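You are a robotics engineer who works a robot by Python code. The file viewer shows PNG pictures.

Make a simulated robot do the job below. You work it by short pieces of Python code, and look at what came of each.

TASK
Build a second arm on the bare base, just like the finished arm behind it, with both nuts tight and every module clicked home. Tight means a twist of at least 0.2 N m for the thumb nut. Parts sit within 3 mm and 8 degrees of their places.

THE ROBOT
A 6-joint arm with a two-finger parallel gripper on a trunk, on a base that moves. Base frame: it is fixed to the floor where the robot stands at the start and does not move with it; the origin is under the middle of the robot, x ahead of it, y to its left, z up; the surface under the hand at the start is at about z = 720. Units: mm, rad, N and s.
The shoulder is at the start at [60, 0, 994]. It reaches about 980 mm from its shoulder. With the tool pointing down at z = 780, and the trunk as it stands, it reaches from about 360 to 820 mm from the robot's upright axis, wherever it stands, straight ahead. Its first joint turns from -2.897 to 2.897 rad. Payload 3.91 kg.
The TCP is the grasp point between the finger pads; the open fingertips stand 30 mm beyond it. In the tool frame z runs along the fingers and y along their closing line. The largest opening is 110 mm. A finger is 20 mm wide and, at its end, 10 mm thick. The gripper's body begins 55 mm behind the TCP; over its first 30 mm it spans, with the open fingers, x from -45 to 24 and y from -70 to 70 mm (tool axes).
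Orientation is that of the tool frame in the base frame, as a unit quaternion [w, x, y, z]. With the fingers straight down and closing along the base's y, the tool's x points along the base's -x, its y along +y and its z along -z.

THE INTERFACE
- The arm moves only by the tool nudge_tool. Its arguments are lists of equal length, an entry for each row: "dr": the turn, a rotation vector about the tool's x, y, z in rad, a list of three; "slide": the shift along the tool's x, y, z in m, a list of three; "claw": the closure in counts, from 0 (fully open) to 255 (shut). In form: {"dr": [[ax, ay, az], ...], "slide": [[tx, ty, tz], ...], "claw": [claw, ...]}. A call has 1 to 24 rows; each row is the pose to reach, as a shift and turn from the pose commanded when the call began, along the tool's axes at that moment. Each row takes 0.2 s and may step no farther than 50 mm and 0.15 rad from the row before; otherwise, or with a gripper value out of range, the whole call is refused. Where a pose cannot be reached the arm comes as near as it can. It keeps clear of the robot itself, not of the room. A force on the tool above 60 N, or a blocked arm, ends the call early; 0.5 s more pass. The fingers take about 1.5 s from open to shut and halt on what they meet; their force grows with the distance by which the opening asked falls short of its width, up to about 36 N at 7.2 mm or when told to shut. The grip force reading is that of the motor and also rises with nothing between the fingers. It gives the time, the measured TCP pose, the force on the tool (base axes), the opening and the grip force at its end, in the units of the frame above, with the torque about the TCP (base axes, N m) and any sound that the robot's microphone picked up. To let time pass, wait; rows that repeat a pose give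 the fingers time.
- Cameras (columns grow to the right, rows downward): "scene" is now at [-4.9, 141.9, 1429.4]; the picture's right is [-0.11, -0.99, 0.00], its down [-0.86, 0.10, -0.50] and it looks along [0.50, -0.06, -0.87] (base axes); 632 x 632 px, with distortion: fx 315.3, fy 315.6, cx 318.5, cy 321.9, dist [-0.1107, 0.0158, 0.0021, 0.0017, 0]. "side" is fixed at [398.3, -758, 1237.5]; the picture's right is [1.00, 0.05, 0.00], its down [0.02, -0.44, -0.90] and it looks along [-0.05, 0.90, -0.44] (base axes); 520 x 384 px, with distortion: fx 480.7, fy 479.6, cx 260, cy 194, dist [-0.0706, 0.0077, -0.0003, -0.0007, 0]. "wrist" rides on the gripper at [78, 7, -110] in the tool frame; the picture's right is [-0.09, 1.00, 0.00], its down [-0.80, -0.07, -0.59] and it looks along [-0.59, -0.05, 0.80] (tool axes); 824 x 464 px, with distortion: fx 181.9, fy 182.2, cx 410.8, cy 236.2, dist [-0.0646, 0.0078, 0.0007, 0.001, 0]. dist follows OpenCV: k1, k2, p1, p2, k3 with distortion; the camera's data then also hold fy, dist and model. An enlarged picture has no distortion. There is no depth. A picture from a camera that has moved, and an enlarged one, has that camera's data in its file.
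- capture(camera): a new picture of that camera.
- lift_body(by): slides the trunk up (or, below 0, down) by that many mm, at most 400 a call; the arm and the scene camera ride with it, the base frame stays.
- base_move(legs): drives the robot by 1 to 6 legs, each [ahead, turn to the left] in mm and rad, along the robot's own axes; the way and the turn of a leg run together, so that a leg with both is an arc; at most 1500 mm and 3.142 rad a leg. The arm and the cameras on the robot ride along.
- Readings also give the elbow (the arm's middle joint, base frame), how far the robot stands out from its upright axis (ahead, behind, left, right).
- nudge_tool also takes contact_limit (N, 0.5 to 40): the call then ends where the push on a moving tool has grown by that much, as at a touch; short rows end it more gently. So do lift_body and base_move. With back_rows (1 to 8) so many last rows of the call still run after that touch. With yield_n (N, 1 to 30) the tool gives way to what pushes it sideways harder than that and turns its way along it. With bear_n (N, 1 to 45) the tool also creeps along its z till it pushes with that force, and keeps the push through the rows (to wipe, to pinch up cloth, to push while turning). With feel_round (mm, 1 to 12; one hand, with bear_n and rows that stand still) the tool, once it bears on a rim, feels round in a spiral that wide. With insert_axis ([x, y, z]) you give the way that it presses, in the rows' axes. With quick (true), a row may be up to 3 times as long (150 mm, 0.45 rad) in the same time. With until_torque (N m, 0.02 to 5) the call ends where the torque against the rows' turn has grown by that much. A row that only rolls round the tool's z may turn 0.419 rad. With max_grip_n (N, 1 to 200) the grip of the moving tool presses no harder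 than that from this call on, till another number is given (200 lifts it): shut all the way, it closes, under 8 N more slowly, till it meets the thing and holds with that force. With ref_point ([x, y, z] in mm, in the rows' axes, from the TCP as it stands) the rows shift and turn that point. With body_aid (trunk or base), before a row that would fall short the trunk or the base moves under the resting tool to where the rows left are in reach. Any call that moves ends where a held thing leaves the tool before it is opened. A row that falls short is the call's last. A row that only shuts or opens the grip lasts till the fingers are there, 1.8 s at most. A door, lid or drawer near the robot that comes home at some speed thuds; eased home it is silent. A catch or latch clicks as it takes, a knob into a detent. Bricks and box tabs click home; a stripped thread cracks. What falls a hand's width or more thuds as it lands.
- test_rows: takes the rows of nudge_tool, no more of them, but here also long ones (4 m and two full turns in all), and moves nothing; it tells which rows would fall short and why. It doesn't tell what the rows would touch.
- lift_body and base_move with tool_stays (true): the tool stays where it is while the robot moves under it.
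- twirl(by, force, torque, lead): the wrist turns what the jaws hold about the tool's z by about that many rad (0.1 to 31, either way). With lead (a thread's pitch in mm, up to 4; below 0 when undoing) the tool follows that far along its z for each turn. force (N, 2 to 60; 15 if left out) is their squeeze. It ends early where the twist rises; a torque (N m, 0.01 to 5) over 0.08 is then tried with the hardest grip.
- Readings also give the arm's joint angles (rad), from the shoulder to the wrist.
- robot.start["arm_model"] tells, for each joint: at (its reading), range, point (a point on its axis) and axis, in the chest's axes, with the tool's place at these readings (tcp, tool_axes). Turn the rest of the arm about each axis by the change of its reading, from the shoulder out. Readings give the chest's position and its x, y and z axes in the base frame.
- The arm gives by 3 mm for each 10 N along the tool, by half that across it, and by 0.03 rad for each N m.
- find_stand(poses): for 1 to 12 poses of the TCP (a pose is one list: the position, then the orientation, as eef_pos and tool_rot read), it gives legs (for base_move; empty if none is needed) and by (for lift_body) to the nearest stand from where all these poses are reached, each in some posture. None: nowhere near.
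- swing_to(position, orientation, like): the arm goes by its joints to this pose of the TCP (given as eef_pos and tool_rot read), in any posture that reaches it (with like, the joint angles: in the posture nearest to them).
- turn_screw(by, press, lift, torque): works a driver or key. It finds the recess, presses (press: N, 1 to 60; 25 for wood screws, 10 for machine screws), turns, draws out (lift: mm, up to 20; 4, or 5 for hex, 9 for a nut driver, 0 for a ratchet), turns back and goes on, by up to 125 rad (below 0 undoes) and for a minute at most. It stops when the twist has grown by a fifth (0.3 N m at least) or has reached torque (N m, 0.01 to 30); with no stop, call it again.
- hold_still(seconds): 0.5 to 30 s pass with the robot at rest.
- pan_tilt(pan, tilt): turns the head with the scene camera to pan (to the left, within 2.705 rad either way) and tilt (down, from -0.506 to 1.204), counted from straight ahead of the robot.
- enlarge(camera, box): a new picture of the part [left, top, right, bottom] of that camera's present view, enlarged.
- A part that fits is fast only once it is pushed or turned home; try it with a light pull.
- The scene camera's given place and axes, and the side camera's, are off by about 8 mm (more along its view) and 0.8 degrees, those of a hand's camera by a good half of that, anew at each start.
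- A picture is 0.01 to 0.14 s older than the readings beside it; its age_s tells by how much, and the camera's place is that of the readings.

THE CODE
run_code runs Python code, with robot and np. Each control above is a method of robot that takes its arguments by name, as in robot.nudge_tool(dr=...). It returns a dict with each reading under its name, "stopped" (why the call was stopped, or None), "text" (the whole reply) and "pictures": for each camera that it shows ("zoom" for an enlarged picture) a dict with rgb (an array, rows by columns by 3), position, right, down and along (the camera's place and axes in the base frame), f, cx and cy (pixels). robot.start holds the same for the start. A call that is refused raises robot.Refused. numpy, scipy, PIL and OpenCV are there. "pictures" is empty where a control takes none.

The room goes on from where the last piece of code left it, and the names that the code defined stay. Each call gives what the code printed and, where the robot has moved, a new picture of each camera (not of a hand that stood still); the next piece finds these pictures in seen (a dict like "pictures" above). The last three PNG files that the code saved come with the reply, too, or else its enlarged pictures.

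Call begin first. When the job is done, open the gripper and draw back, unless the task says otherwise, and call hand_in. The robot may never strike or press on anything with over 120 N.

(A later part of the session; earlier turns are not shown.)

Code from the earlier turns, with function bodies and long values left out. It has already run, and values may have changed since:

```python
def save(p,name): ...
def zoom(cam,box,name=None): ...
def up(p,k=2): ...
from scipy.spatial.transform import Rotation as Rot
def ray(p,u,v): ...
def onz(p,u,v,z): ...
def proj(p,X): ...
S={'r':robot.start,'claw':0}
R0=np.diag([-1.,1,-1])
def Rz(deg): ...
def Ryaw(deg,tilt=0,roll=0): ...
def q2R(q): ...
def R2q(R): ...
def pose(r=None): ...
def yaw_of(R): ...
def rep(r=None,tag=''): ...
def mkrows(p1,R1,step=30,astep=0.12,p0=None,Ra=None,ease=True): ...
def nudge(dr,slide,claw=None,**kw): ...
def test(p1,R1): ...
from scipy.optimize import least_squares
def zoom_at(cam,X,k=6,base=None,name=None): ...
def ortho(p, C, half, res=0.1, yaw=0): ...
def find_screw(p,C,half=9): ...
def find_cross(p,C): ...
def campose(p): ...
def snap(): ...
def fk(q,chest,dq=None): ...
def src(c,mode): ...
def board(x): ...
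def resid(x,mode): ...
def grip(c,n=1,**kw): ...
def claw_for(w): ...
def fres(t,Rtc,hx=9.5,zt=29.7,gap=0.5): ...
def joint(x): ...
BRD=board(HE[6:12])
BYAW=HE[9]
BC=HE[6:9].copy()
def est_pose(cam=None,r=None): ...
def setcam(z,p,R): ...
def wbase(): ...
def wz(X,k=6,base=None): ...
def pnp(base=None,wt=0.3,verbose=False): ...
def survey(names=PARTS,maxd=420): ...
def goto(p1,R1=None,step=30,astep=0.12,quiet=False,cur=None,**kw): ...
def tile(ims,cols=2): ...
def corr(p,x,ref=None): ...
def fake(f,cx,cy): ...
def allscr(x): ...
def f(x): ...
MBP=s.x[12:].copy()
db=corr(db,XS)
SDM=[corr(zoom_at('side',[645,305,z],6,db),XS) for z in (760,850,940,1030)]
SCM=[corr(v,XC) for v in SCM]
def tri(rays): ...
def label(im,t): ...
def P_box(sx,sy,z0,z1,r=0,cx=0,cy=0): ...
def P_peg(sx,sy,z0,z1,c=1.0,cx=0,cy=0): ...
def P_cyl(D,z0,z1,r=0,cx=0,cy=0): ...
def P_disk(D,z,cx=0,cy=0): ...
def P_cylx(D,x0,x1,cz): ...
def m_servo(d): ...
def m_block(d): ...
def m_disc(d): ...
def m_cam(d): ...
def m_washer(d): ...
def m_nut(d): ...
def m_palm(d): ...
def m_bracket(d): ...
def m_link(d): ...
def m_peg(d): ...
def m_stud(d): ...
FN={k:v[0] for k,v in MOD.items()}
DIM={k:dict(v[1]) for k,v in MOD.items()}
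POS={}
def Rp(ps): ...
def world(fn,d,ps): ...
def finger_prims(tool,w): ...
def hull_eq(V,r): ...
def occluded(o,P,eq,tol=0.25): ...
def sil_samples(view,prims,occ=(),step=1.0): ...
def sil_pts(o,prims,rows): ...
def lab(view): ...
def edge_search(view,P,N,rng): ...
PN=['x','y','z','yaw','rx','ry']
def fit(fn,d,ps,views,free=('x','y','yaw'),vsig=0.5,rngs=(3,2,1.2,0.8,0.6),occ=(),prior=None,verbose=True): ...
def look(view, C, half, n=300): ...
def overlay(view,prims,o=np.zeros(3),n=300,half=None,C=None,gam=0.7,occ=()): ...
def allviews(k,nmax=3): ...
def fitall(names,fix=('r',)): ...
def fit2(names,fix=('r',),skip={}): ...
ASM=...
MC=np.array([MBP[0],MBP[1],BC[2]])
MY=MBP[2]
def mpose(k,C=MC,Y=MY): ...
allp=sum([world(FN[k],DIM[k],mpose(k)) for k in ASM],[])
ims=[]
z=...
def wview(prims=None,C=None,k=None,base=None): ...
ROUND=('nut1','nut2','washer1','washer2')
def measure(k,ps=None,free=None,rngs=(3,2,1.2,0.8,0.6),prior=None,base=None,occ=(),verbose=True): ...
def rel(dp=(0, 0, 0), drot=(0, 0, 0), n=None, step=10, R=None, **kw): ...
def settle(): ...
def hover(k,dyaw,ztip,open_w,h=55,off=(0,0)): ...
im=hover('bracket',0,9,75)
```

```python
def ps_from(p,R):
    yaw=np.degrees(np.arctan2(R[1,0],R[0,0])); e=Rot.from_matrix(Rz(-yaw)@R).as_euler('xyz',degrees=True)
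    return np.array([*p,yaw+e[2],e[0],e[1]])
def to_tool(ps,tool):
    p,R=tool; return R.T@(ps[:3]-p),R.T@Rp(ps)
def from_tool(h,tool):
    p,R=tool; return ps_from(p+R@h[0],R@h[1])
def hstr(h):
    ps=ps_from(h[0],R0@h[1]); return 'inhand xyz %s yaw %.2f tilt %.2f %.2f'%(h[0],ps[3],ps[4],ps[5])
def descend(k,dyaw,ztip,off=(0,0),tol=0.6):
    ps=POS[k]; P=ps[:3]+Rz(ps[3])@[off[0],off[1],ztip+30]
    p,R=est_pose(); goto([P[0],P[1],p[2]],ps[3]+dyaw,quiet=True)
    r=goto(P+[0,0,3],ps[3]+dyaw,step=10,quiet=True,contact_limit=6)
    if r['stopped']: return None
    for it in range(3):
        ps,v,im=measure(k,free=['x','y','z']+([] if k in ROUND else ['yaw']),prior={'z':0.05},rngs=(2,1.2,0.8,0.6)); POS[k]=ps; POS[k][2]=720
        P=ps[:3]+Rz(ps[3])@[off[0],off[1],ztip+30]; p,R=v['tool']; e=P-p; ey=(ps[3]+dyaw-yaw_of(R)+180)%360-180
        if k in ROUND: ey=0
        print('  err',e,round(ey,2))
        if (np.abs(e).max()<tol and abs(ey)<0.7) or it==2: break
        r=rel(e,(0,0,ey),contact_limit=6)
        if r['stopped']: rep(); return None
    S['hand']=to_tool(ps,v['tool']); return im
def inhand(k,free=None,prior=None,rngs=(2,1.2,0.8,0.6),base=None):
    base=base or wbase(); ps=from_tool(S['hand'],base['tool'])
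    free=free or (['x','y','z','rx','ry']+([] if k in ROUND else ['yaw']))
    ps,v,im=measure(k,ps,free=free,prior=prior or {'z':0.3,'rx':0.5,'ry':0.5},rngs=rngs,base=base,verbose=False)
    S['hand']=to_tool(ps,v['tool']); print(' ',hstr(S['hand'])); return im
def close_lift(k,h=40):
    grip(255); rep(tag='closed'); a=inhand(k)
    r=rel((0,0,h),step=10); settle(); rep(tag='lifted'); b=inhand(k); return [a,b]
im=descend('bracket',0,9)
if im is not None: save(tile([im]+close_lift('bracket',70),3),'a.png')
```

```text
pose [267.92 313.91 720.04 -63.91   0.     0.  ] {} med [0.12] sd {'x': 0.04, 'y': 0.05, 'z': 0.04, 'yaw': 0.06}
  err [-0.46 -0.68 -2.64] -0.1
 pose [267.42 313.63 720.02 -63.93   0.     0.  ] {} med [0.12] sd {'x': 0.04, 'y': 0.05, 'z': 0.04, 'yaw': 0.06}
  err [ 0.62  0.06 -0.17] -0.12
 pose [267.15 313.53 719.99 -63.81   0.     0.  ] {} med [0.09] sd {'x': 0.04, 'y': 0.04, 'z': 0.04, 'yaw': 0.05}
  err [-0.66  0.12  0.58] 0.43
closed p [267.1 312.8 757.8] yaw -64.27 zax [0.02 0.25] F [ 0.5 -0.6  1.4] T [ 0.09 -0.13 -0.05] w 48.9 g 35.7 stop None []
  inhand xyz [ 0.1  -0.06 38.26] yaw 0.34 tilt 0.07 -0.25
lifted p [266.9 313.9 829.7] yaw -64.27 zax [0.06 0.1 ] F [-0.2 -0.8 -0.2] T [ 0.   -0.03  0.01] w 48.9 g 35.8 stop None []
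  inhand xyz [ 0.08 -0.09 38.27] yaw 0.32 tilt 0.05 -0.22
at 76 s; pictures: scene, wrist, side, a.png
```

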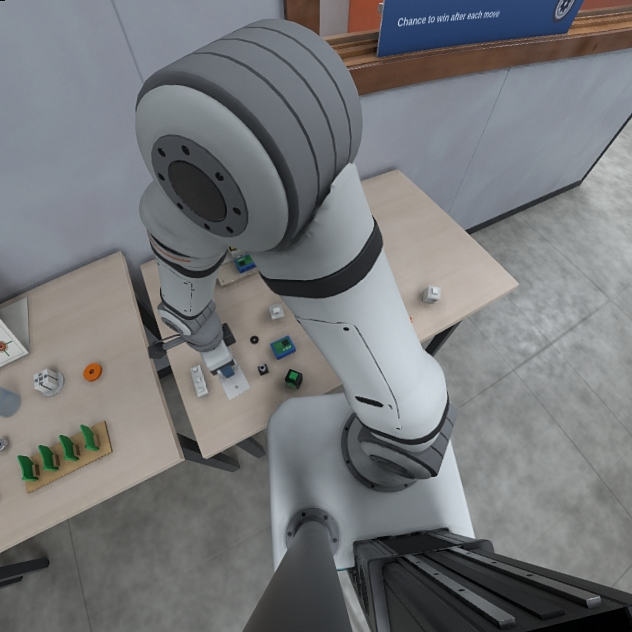

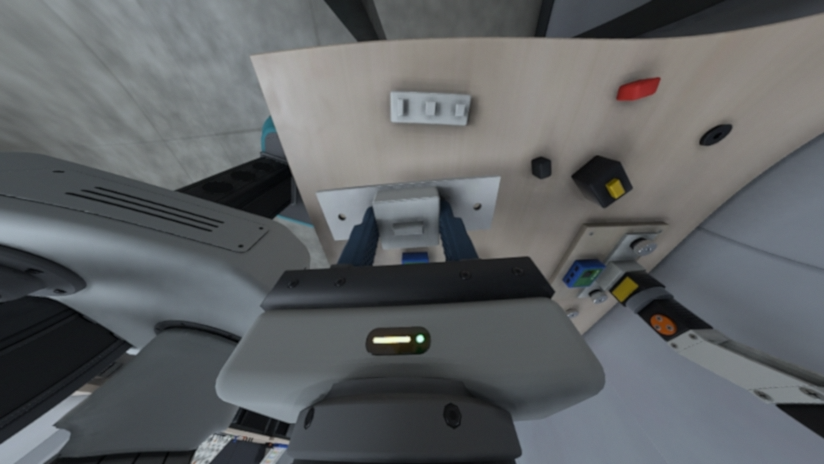

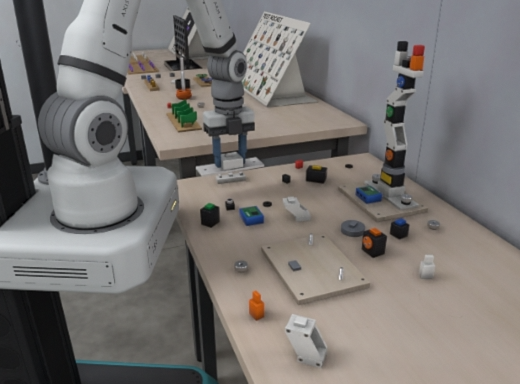

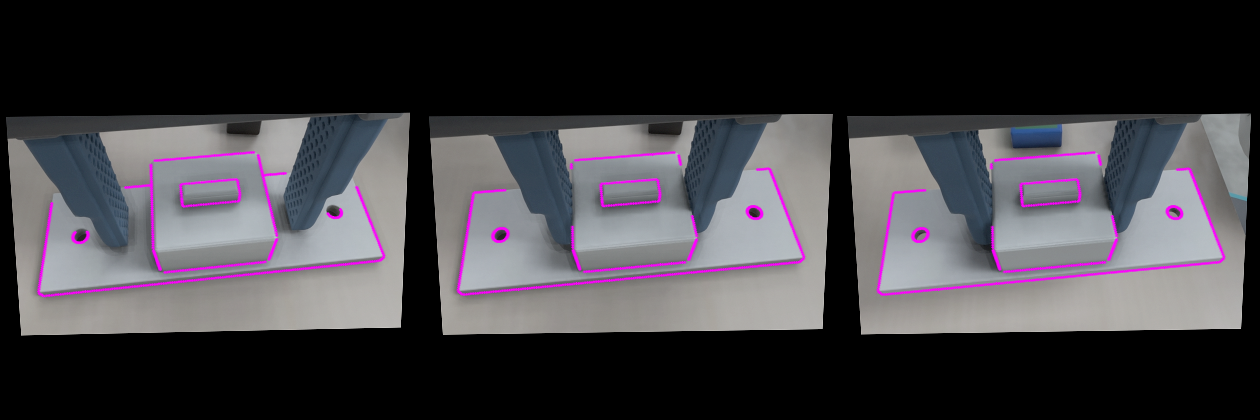

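```python
PLACED=[]
def tpose(k): return mpose(k,BC,BYAW)
def built(): return sum([world(FN[j],DIM[j],tpose(j)) for j in PLACED],[])
def pnp(base=None,wt=0.5,verbose=True,held=None):
    base=base or wbase(); p0,Ra=base['tool']; obs=[]
    occ=finger_prims(base['tool'],S['r']['width'])+built()+(world(FN[held],DIM[held],from_tool(S['hand'],base['tool'])) if held else [])
    eqs=[hull_eq(V,r) for V,r in occ]
    for i,C in enumerate(BRD):
        u,v=proj(base,C)[0]
        if not(80<u<744 and 25<v<250): continue
        if any(occluded(base['position'],C[None],e,tol=-4.5)[0] for e in eqs): continue
        z=wz(C,base=base); c=find_cross(z,C)
        if c is None or np.linalg.norm(c-C)>4: continue
        obs.append((C,z,proj(z,c)[0],i))
    def f(x):
        p=p0+x[:3]; R=Rot.from_rotvec(x[3:]/57.3).as_matrix()@Ra; out=[]
        for C,z,uv,i in obs: out+=list((proj(setcam(z,p,R),C)[0]-uv)/0.3)
        return np.array(out+list(x[:3]/1.0*wt)+list(x[3:]/0.07*wt))
    s=least_squares(f,np.zeros(6))
    if verbose: print('  pnp',[o[3] for o in obs],s.x,np.round(s.fun[:-6]*0.3,2))
    return p0+s.x[:3],Rot.from_rotvec(s.x[3:]/57.3).as_matrix()@Ra
def tool_for(ps,h=None):
    h=h or S['hand']; R=Rp(ps)@h[1].T; return ps[:3]-R@h[0],R
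def part_err(k,tool,dz,tp=None):
    tp=(tpose(k) if tp is None else tp).copy(); tp[2]+=dz
    p,R=tool; c=p+R@S['hand'][0]; Rc=R@S['hand'][1]
    e=tp[:3]-c; er=Rot.from_matrix(Rp(tp)@Rc.T).as_rotvec()*57.3
    if k in ROUND: er=np.cross(Rc[:,2],[0,0,1])*57.3
    return e,er
def relpart(e,er,**kw):
    # move the held part's foot by e and turn it by er
    p,R=pose(); a=R@S['hand'][0]; return rel(np.array(e)-np.cross(np.radians(er),a),er,**kw)
def align(k,dz,tol=0.35,tolr=0.25,nmax=6,loc=None,tp=None):
    for it in range(nmax):
        tool=(loc or (lambda:pnp(held=k,verbose=False)))(); e,er=part_err(k,tool,dz,tp)
        print('  align',Rz(BYAW).T@e,Rz(BYAW).T@er)
        if (np.linalg.norm(e[:2])<tol and np.abs(er).max()<tolr and abs(e[2])<1) or it==nmax-1: break
        g=1.0 if it==0 else 0.8
        r=relpart(e*g,er*g,contact_limit=5)
        if r['stopped']: rep(); break
    return tool
goto([380,150,870],0)
tp=tpose('bracket'); tp[2]+=60; goto(*tool_for(tp)); settle()
inhand('bracket'); pnp(held='bracket')
tool=align('bracket',27)
b=setcam(wbase(),*tool); v=wz(tpose('bracket')[:3],3,b); save(up(v,1.5),'a.png')
save(up(zoom_at('side',tpose('bracket')[:3]+[0,0,20],4,db),2),'b.png')
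```

```text
p [381.2 149.6 868.4] yaw -0.00 zax [-0.34  0.  ] F [ 0.8  0.9 -0.2] T [ 0.02 -0.01  0.02] w 48.9 g 35.9 stop None []
 p [475.   13.8 830.4] yaw 22.84 zax [-0.34 -0.07] F [ 0.6  0.4 -0.5] T [-0.01  0.    0.01] w 48.9 g 35.7 stop None []
  inhand xyz [ 0.03 -0.11 38.29] yaw 0.36 tilt 0.08 -0.04
  pnp [2, 3] [ 0.01  0.25 -0.1   0.   -0.   -0.04] [-0.   -0.01  0.    0.01]
  align [  0.61  -0.61 -33.89] [-0.08 -0.21  0.06]
  align [-0.52 -0.52 -0.16] [0.12 0.15 0.08]
  align [-0.07  0.45  0.15] [0.07 0.17 0.08]
  align [0.46 0.16 0.24] [-0.13 -0.28 -0.18]
  align [ 0.11 -0.92 -0.36] [ 0.13  0.15 -0.2 ]
  align [-0.55  0.67  0.18] [ 0.07  0.14 -0.18]
at 85 s; pictures: scene, wrist, side, a.png, b.png
```

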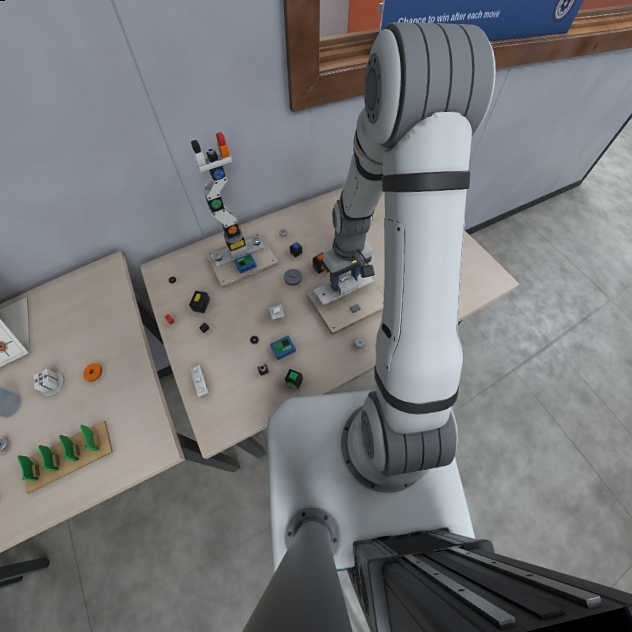

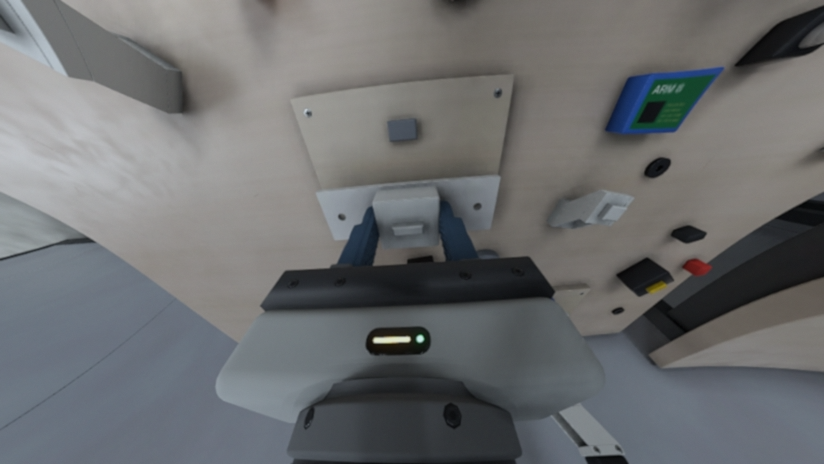

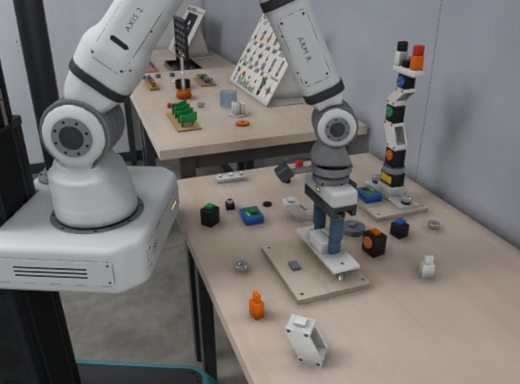

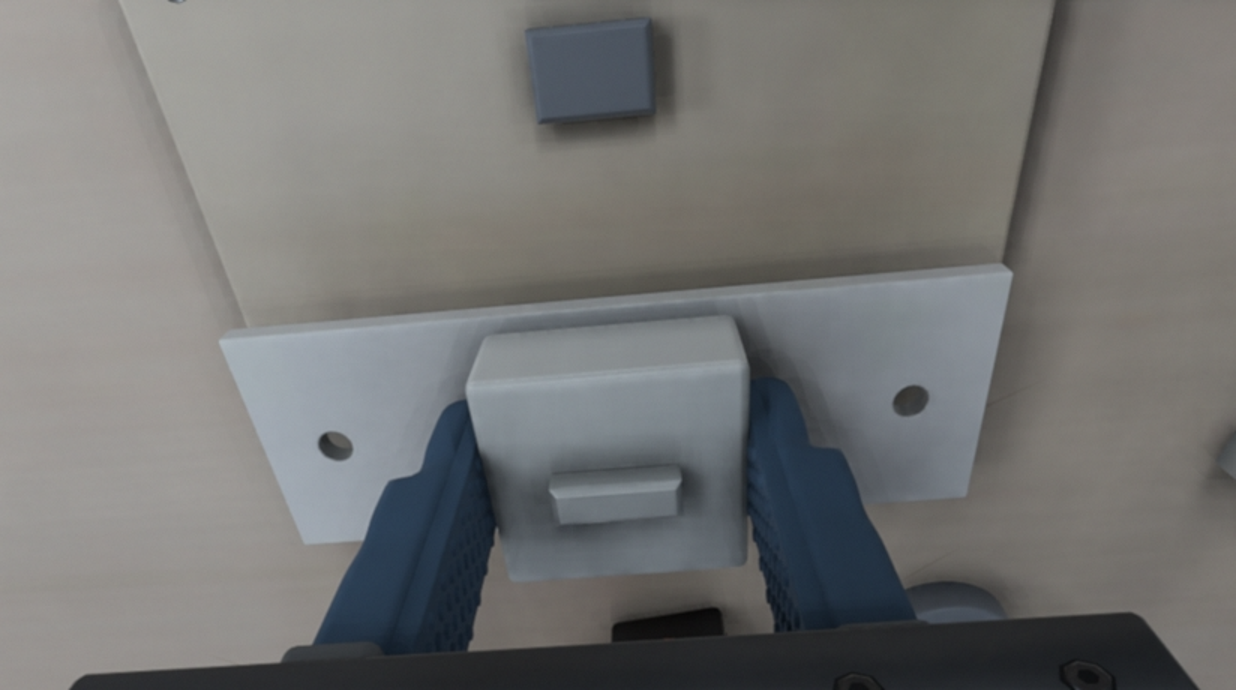

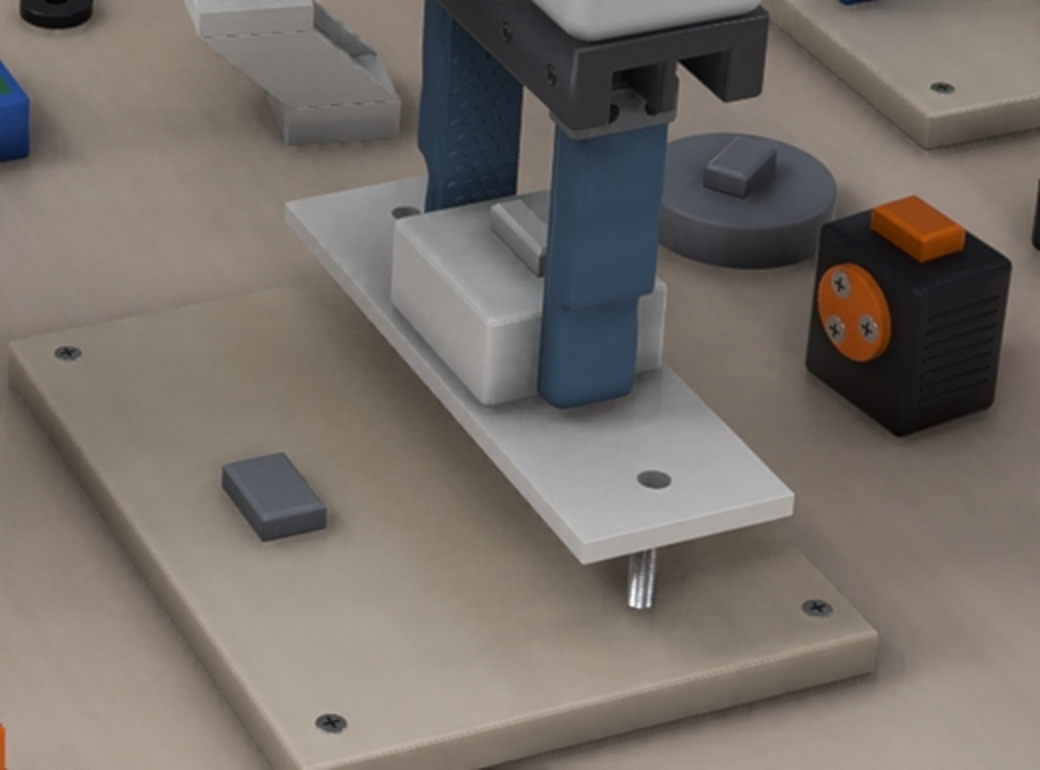

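```python
def align(k,dz,tol=0.45,tolr=0.35,nmax=7,loc=None,tp=None):
    for it in range(nmax):
        tool=(loc or (lambda:pnp(held=k,verbose=False)))(); e,er=part_err(k,tool,dz,tp)
        print('  align',Rz(BYAW).T@e,Rz(BYAW).T@er)
        if (np.linalg.norm(e[:2])<tol and np.abs(er).max()<tolr and abs(e[2])<1) or it==nmax-1: break
        soft=lambda v,c: np.where(np.abs(v)<c,v*0.4,v-np.sign(v)*0.6*c)
        r=relpart(soft(e,0.6),soft(er,0.25),contact_limit=5)
        if r['stopped']: rep(); break
    return tool
def where(k,loc=None,tp=None):
    tool=(loc or (lambda:pnp(held=k,verbose=False)))(); e,er=part_err(k,tool,0,tp); print('  part off target',-Rz(BYAW).T@e,-Rz(BYAW).T@er); return -e
align('bracket',27)
r=rel((0,0,-10),step=1,contact_limit=4); rep(); where('bracket')
```

```text
align [-0.55  0.67  0.18] [ 0.07  0.14 -0.18]
  align [ 0.2   0.33 -0.3 ] [ 0.09  0.15 -0.18]
 p [477.2  14.9 788.1] yaw 22.96 zax [ 0.14 -0.09] F [-0.6 -0.1 -2.9] T [ 0.04 -0.01  0.  ] w 48.9 g 35.4 stop None []
  part off target [ 0.21 -0.04 17.44] [-0.13 -0.16  0.18]
at 88 s; pictures: scene, wrist, side, 472_zoom.png, 475_zoom.png, 476_zoom.png
```

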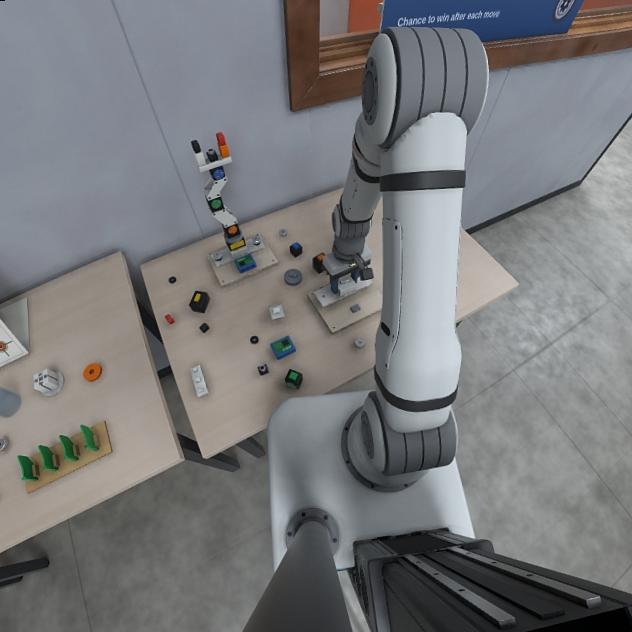

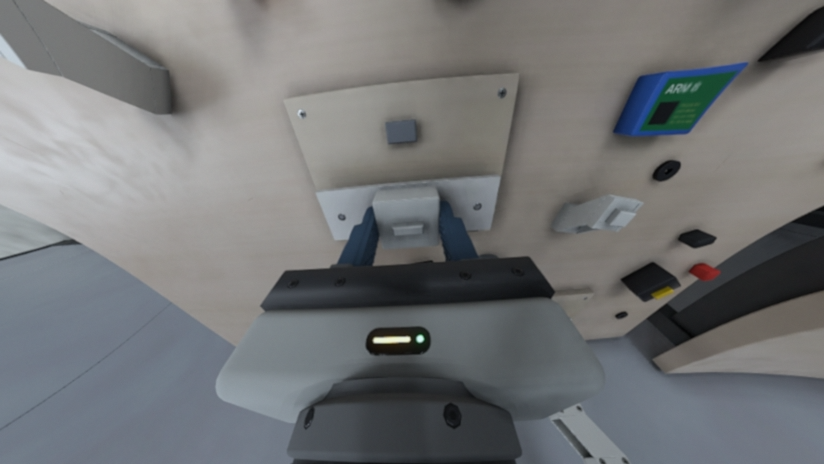

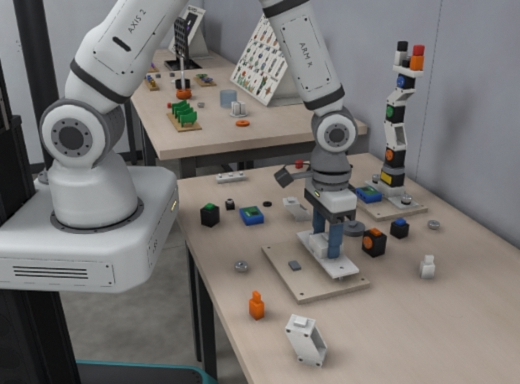

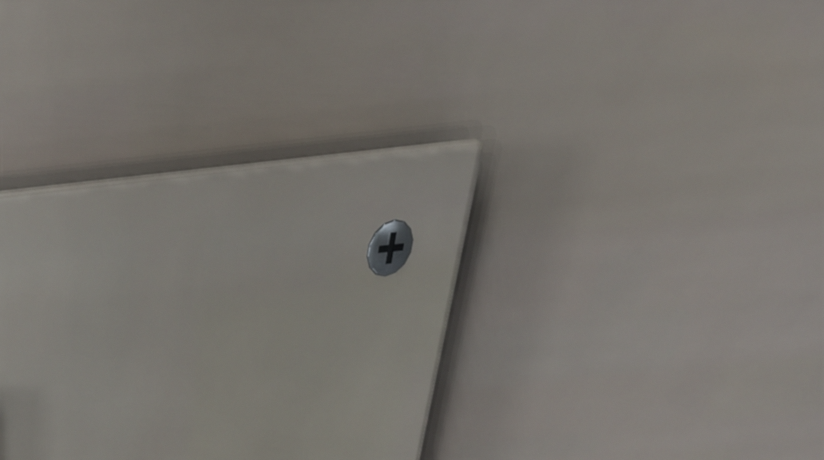

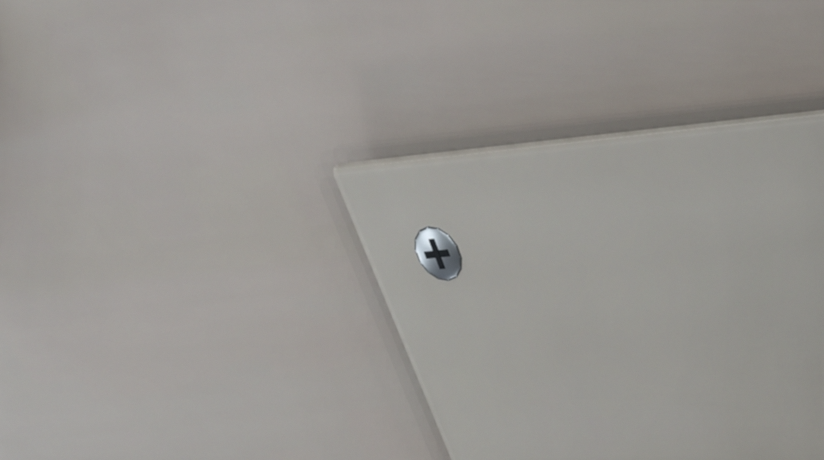

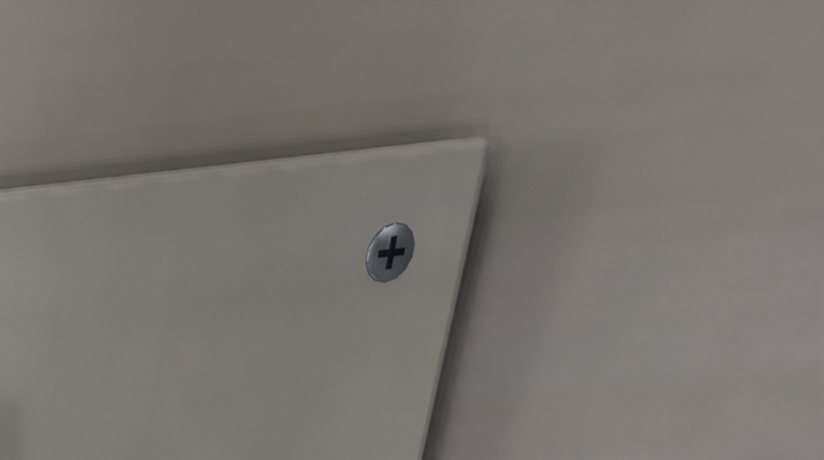

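```python
r=rel((0,0,-21),step=1,contact_limit=5); rep(); print(r['text'].split('\n')[:3]); e=where('bracket')
if e[2]<1.0:
    grip(claw_for(66)); rep()
    rel((0,0,70),step=10); settle(); rep()
    tool=pnp(); b=setcam(wbase(),*tool)
    ps,v,im=measure('bracket',tpose('bracket'),free=['x','y','z','yaw'],base=b,rngs=(1.5,1,0.6)); print(Rz(BYAW).T@(ps[:3]-BC))
    PLACED.append('bracket'); save(up(v,1.5),'a.png')
```

```text
p [477.6  14.  770.1] yaw 22.84 zax [-0.11 -0.02] F [ 0.5 -0.4 -0.8] T [-0.05  0.01  0.  ] w 48.9 g 35.8 stop stopped in row 21: the force on the tool changed by as much as was asked; the commanded pose now lies on the row's line, as far along as the tool got []
['clock: 92.9', 'eef_pos: [477.6, 14.0, 770.1]', 'tool_rot: [-0.001, -0.198, 0.98, 0.0]']
  part off target [ 0.07 -0.65  0.26] [0.08 0.07 0.1 ]
 p [477.8  14.  769.8] yaw 22.84 zax [-0.11 -0.02] F [-0.5  0.1  0.5] T [-0.01 -0.02  0.  ] w 65.9 g 0.0 stop None []
 p [476.4  14.  841.7] yaw 22.84 zax [-0.11 -0.02] F [-0.6 -0.3 -0.1] T [ 0.01 -0.03  0.02] w 65.9 g 0.0 stop None []
  pnp [2, 3] [-0.83 -0.45  0.22 -0.01  0.01 -0.03] [-0.   -0.01  0.    0.01]
 pose [477.14  14.13 732.15  23.     0.     0.  ] {} med [0.1] sd {'x': 0.07, 'y': 0.04, 'z': 0.13, 'yaw': 0.06}
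[23.94 -0.67  0.03]
at 96 s; pictures: scene, wrist, side, a.png
```

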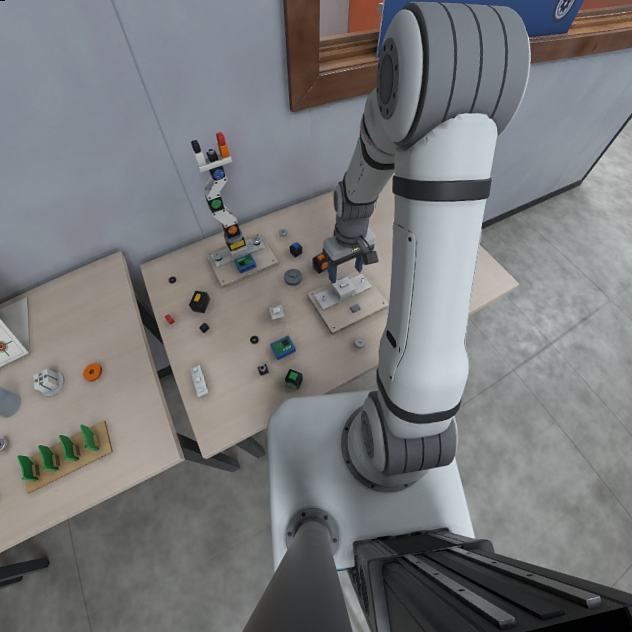

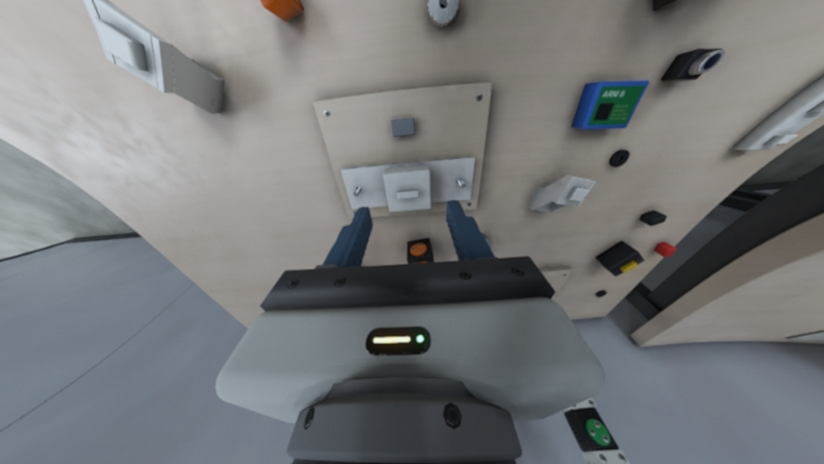

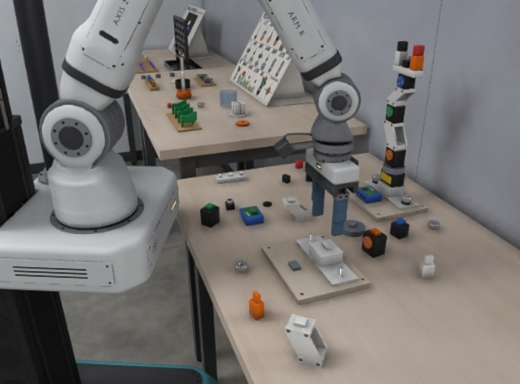

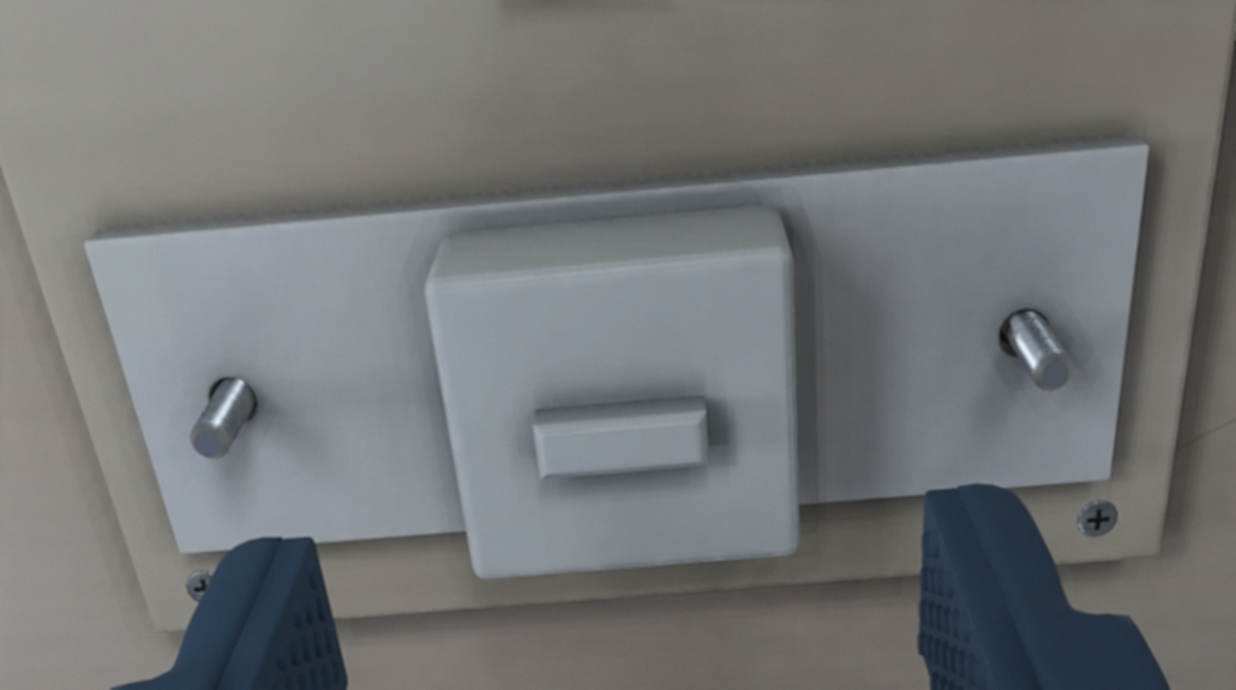

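```python
goto([420,130,860],23,quiet=True)
POS['washer1'][3]=23
a=hover('washer1',0,1.2,42)
im=descend('washer1',0,1.2,tol=0.7)
if im is not None: save(tile([a,im]+close_lift('washer1',70),4),'a.png')
```

```text
p [359.6 259.6 806.7] yaw 22.96 zax [0. 0.] F [ 0.2 -0.3 -0.1] T [ 0.02 -0.01  0.  ] w 42.1 g 0.1 stop None []
 pose [359.21 260.59 720.    23.     0.     0.  ] {} med [0.02] sd {'x': 0.11, 'y': 0.1}
 pose [358.81 260.16 720.    23.     0.     0.  ] {} med [0.04] sd {'x': 0.12, 'y': 0.11, 'z': 0.05}
  err [ 0.03 -0.67 -2.83] 0
 pose [359.09 259.62 720.    23.     0.     0.  ] {} med [0.06] sd {'x': 0.13, 'y': 0.11, 'z': 0.05}
  err [-0.27  0.1  -0.26] 0
closed p [360.2 259.1 750.5] yaw 22.96 zax [0. 0.] F [-0.2  0.3  0.3] T [-0.02 -0.01 -0.01] w 20.3 g 36.0 stop None []
  inhand xyz [ 0.18 -0.05 31.48] yaw 0.08 tilt 0.04 -0.04
lifted p [358.2 259.3 820.7] yaw 22.96 zax [0. 0.] F [ 0.3 -0.2  0. ] T [ 0.05 -0.01  0.02] w 20.3 g 35.7 stop None []
  inhand xyz [ 0.14 -0.06 31.5 ] yaw 0.08 tilt 0.04 -0.01
at 107 s; pictures: scene, wrist, side, a.png
```

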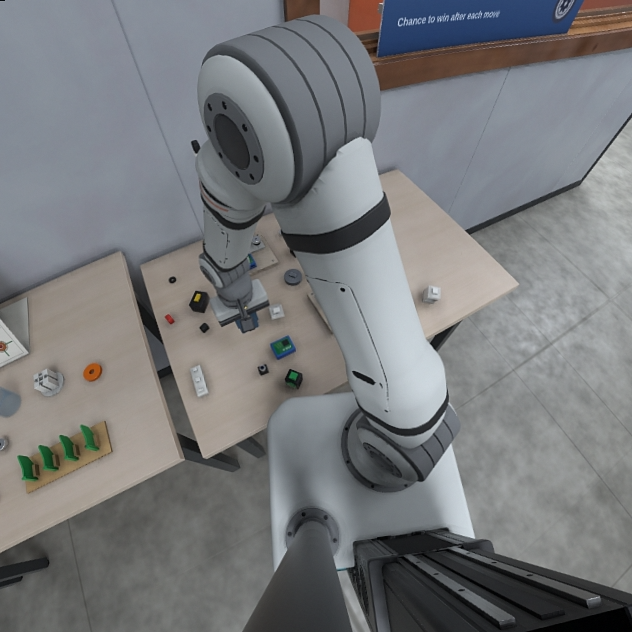

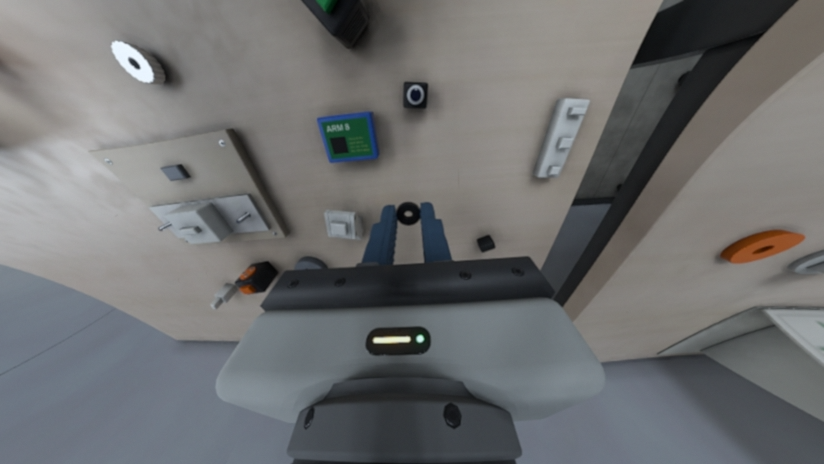

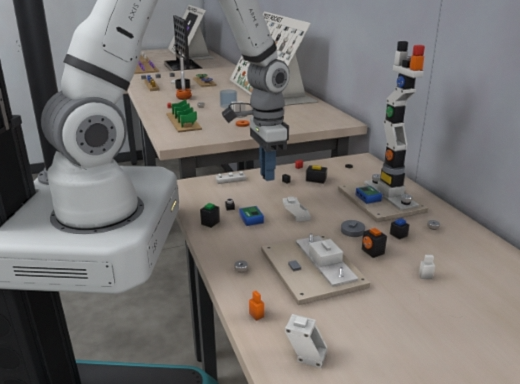

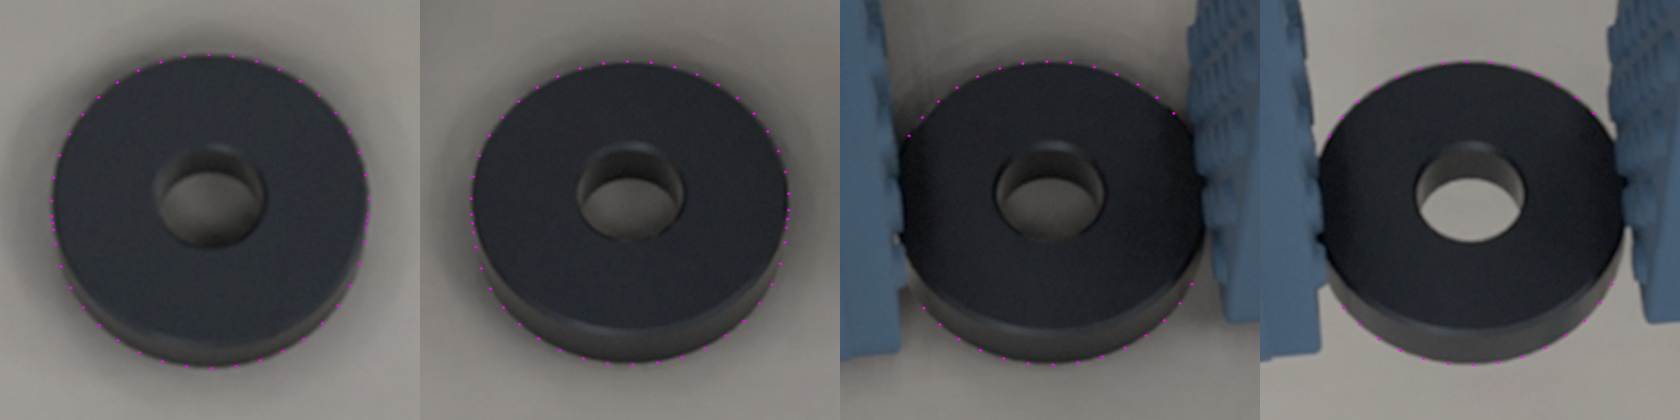

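```python
def put_washer(k):
    tp=tpose(k); tp[2]+=60; goto(*tool_for(tp),quiet=True); settle(); inhand(k)
    align(k,22)
    r=rel((0,0,-8),step=1,contact_limit=4); rep(); e=where(k)
    if r['stopped']: return False
    r=rel((0,0,-e[2]-3),step=1,contact_limit=4); rep(); inhand(k); e=where(k)
    if e[2]>1.2: return False
    grip(claw_for(32)); rel((0,0,70),step=10); PLACED.append(k); return True
goto([420,130,860],23,quiet=True)
print(put_washer('washer1'))
save(up(zoom_at('side',tpose('bracket')[:3]+[0,0,20],4,db),2),'b.png')
```

```text
inhand xyz [ 0.06 -0.07 31.51] yaw 0.08 tilt 0.04 0.02
  align [  0.01  -0.3  -38.14] [-0.07  0.25  0.  ]
  align [-0.07 -0.86 -0.43] [-0.01  0.25  0.  ]
  align [0.01 0.16 0.39] [-0.02  0.24  0.  ]
 p [452.8  72.4 782.1] yaw 23.54 zax [0.22 0.05] F [-0.2  0.6  0. ] T [ 0.01  0.   -0.02] w 20.3 g 36.0 stop None []
  part off target [ 0.33 -0.17 13.51] [ 0.01 -0.18  0.  ]
 p [453.2  70.8 769.1] yaw 23.54 zax [0.22 0.05] F [-0.4 -0.4  0.6] T [ 0.01  0.03 -0.03] w 20.3 g 35.7 stop stopped in row 15: the force on the tool changed by as much as was asked; the commanded pose now lies on the row's line, as far along as the tool got []
  inhand xyz [ 0.12 -0.06 31.54] yaw 0.08 tilt 0.05 0.06
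  part off target [0.25 0.21 1.09] [ 0.02 -0.17  0.  ]
True
at 120 s; pictures: scene, wrist, side, b.png
```

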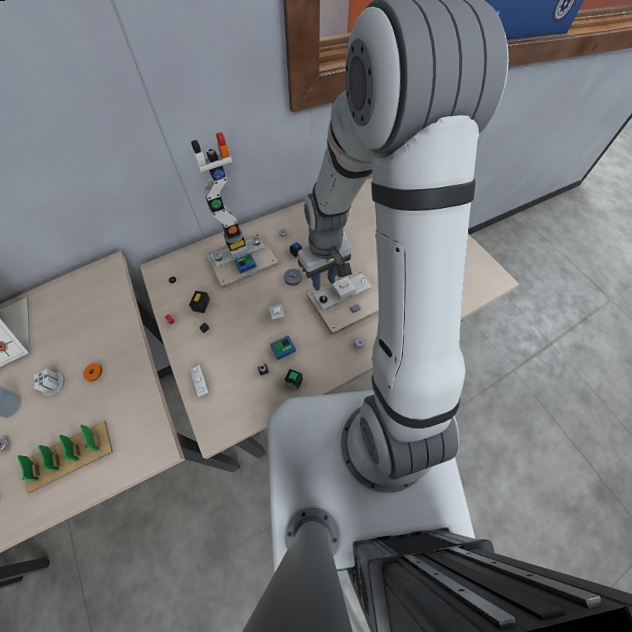

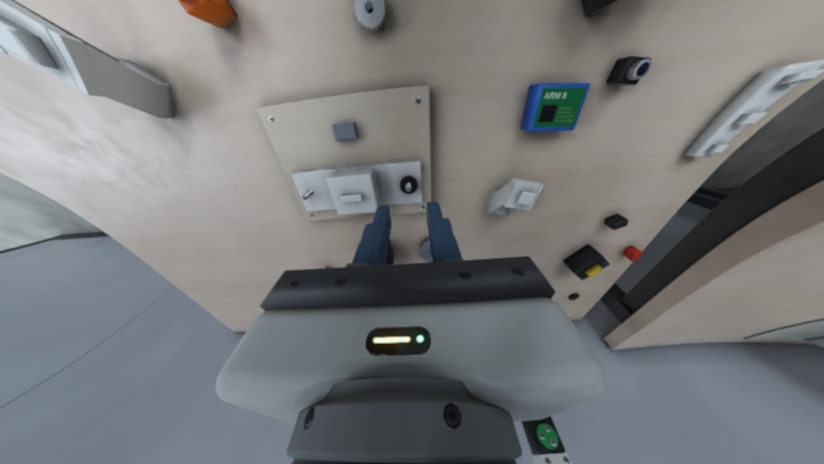

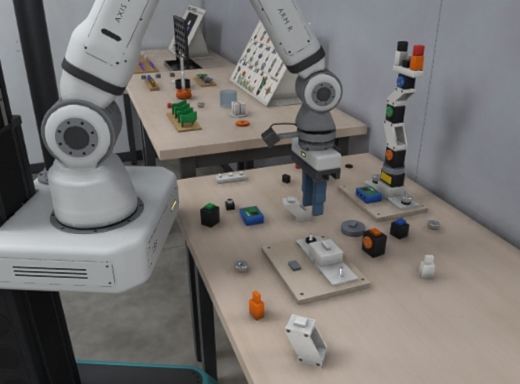

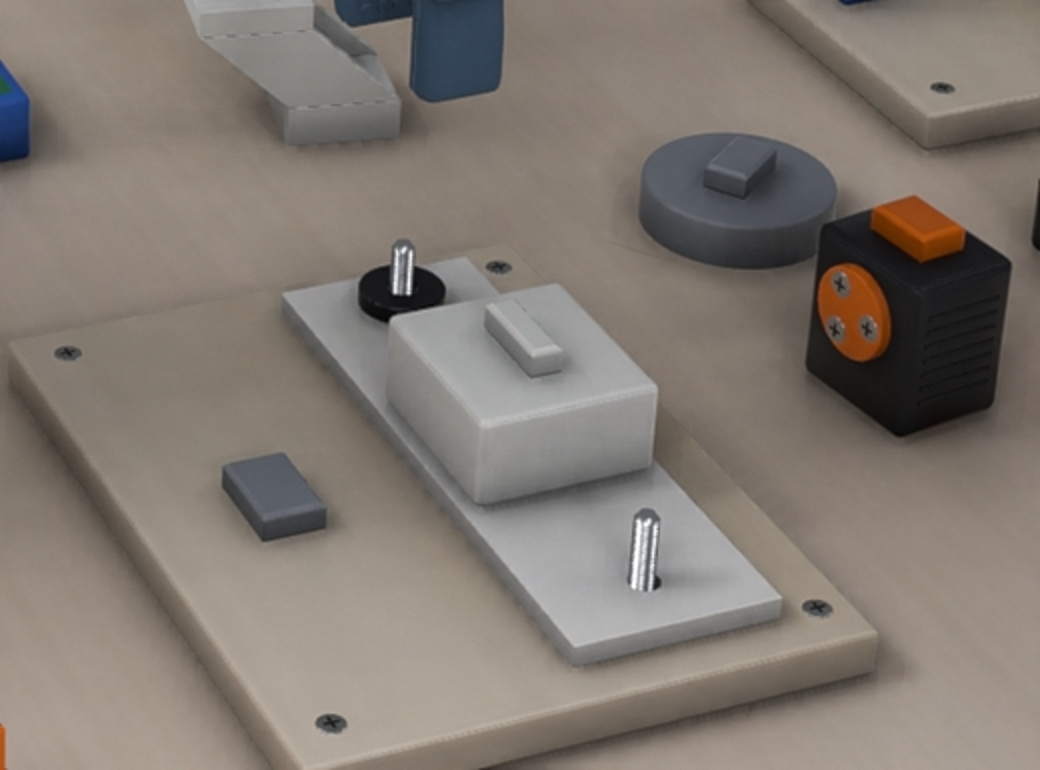

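```python
goto([410,300,870],35,quiet=True); goto([490,440,860],43,quiet=True)
POS['washer2'][3]=43
a=hover('washer2',0,1.2,42); save(a,'a.png')
```

```text
p [577.9 502.1 807.7] yaw 43.33 zax [0.21 0.08] F [-0.3 -0.6 -0.1] T [ 0.02 -0.03 -0.05] w 41.3 g 0.0 stop None []
 pose [578.96 503.49 720.    43.     0.     0.  ] {} med [0.03] sd {'x': 0.11, 'y': 0.11}
at 126 s; pictures: scene, wrist, side, a.png
```

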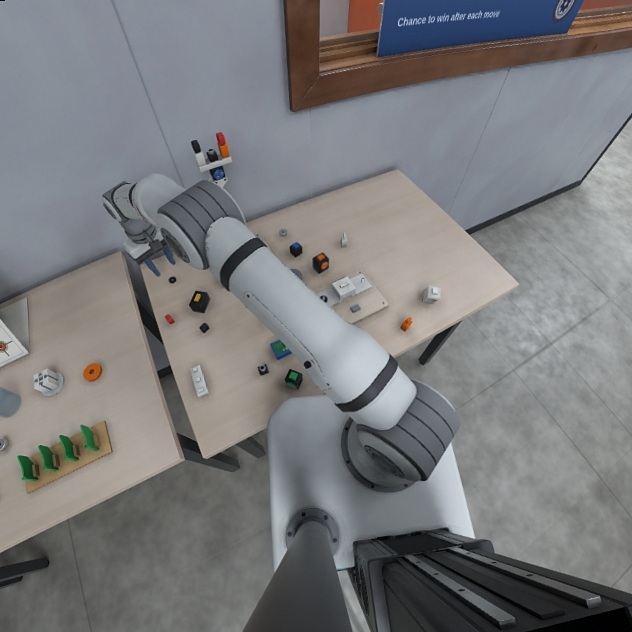

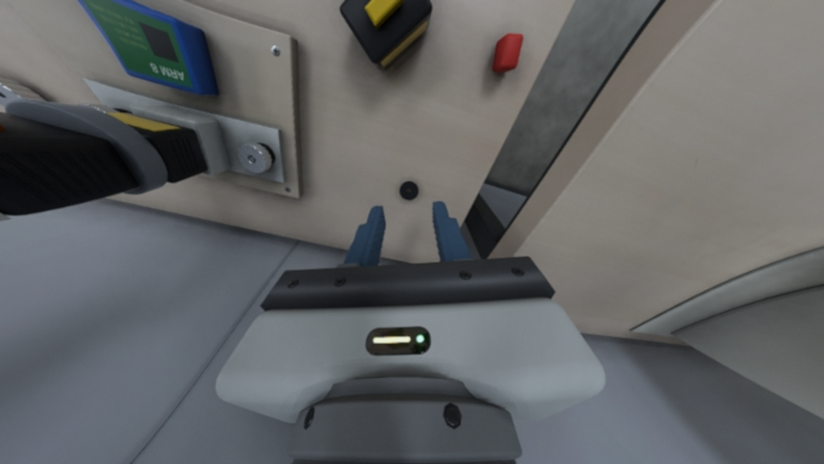

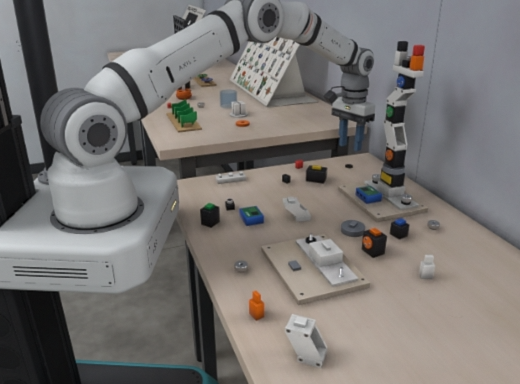

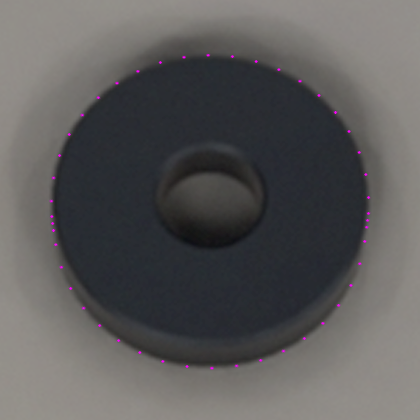

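```python
im=descend('washer2',0,1.2,tol=0.7)
if im is not None:
    ims=[im]+close_lift('washer2',70); save(tile(ims,3),'a.png')
    if 18<S['r']['width']<23:
        goto([490,440,860],43,quiet=True); goto([410,300,870],35,quiet=True); goto([470,30,860],23,quiet=True)
        print(put_washer('washer2'))
        save(up(zoom_at('side',tpose('bracket')[:3]+[0,0,20],4,db),2),'b.png')
```

```text
pose [579.72 503.68 720.    43.     0.     0.  ] {} med [0.03] sd {'x': 0.12, 'y': 0.11, 'z': 0.05}
  err [ 0.46 -0.11 -3.95] 0
 pose [578.91 504.01 720.    43.     0.     0.  ] {} med [0.07] sd {'x': 0.13, 'y': 0.12, 'z': 0.05}
  err [-0.   -0.14  1.14] 0
 pose [579.01 503.6  720.    43.     0.     0.  ] {} med [0.07] sd {'x': 0.12, 'y': 0.12, 'z': 0.05}
  err [-0.41  0.12  0.28] 0
closed p [580.1 502.7 751.7] yaw 42.82 zax [-0.26  0.02] F [ 0.3 -0.5  0.4] T [0.03 0.02 0.  ] w 20.6 g 35.9 stop None []
  inhand xyz [ 0.23 -0.11 30.97] yaw 0.13 tilt -0.15 -0.02
lifted p [579.2 503.5 822. ] yaw 42.82 zax [-0.26  0.02] F [-0.1  0.5  0.4] T [ 0.02  0.02 -0.03] w 20.6 g 35.7 stop None []
  inhand xyz [ 0.15 -0.13 31.01] yaw 0.13 tilt -0.14 0.04
  inhand xyz [ 0.14 -0.04 31.06] yaw 0.13 tilt -0.13 0.12
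  align [  0.55   0.25 -38.09] [0.39 0.08 0.  ]
  align [-0.09 -0.6  -0.9 ] [-0.19  0.26  0.  ]
  align [-0.21 -0.52 -0.94] [-0.18  0.26  0.  ]
  align [-0.02  0.61  0.26] [ 0.06 -0.34  0.  ]
  align [-0.41 -0.45  0.69] [ 0.22 -0.02  0.  ]
  align [-0.29 -0.59  0.19] [ 0.22 -0.02  0.  ]
  align [0.36 0.78 0.24] [-0.19  0.34  0.  ]
 p [500.  -42.9 781.7] yaw 23.18 zax [0.27 0.41] F [-0.6 -0.4  1. ] T [0.   0.   0.02] w 20.6 g 35.5 stop None []
  part off target [-0.05 -0.   13.85] [ 0.17 -0.3   0.  ]
 p [500.8 -43.6 769. ] yaw 23.18 zax [0.27 0.41] F [-0.6 -0.1  0.4] T [-0.01 -0.01 -0.02] w 20.6 g 35.9 stop stopped in row 16: the force on the tool changed by as much as was asked; the commanded pose now lies on the row's line, as far along as the tool got []
  inhand xyz [ 0.15 -0.12 31.11] yaw 0.13 tilt -0.12 0.20
  part off target [-0.35 -0.28  1.08] [ 0.15 -0.22  0.  ]
True
at 154 s; pictures: scene, wrist, side, a.png, b.png
```

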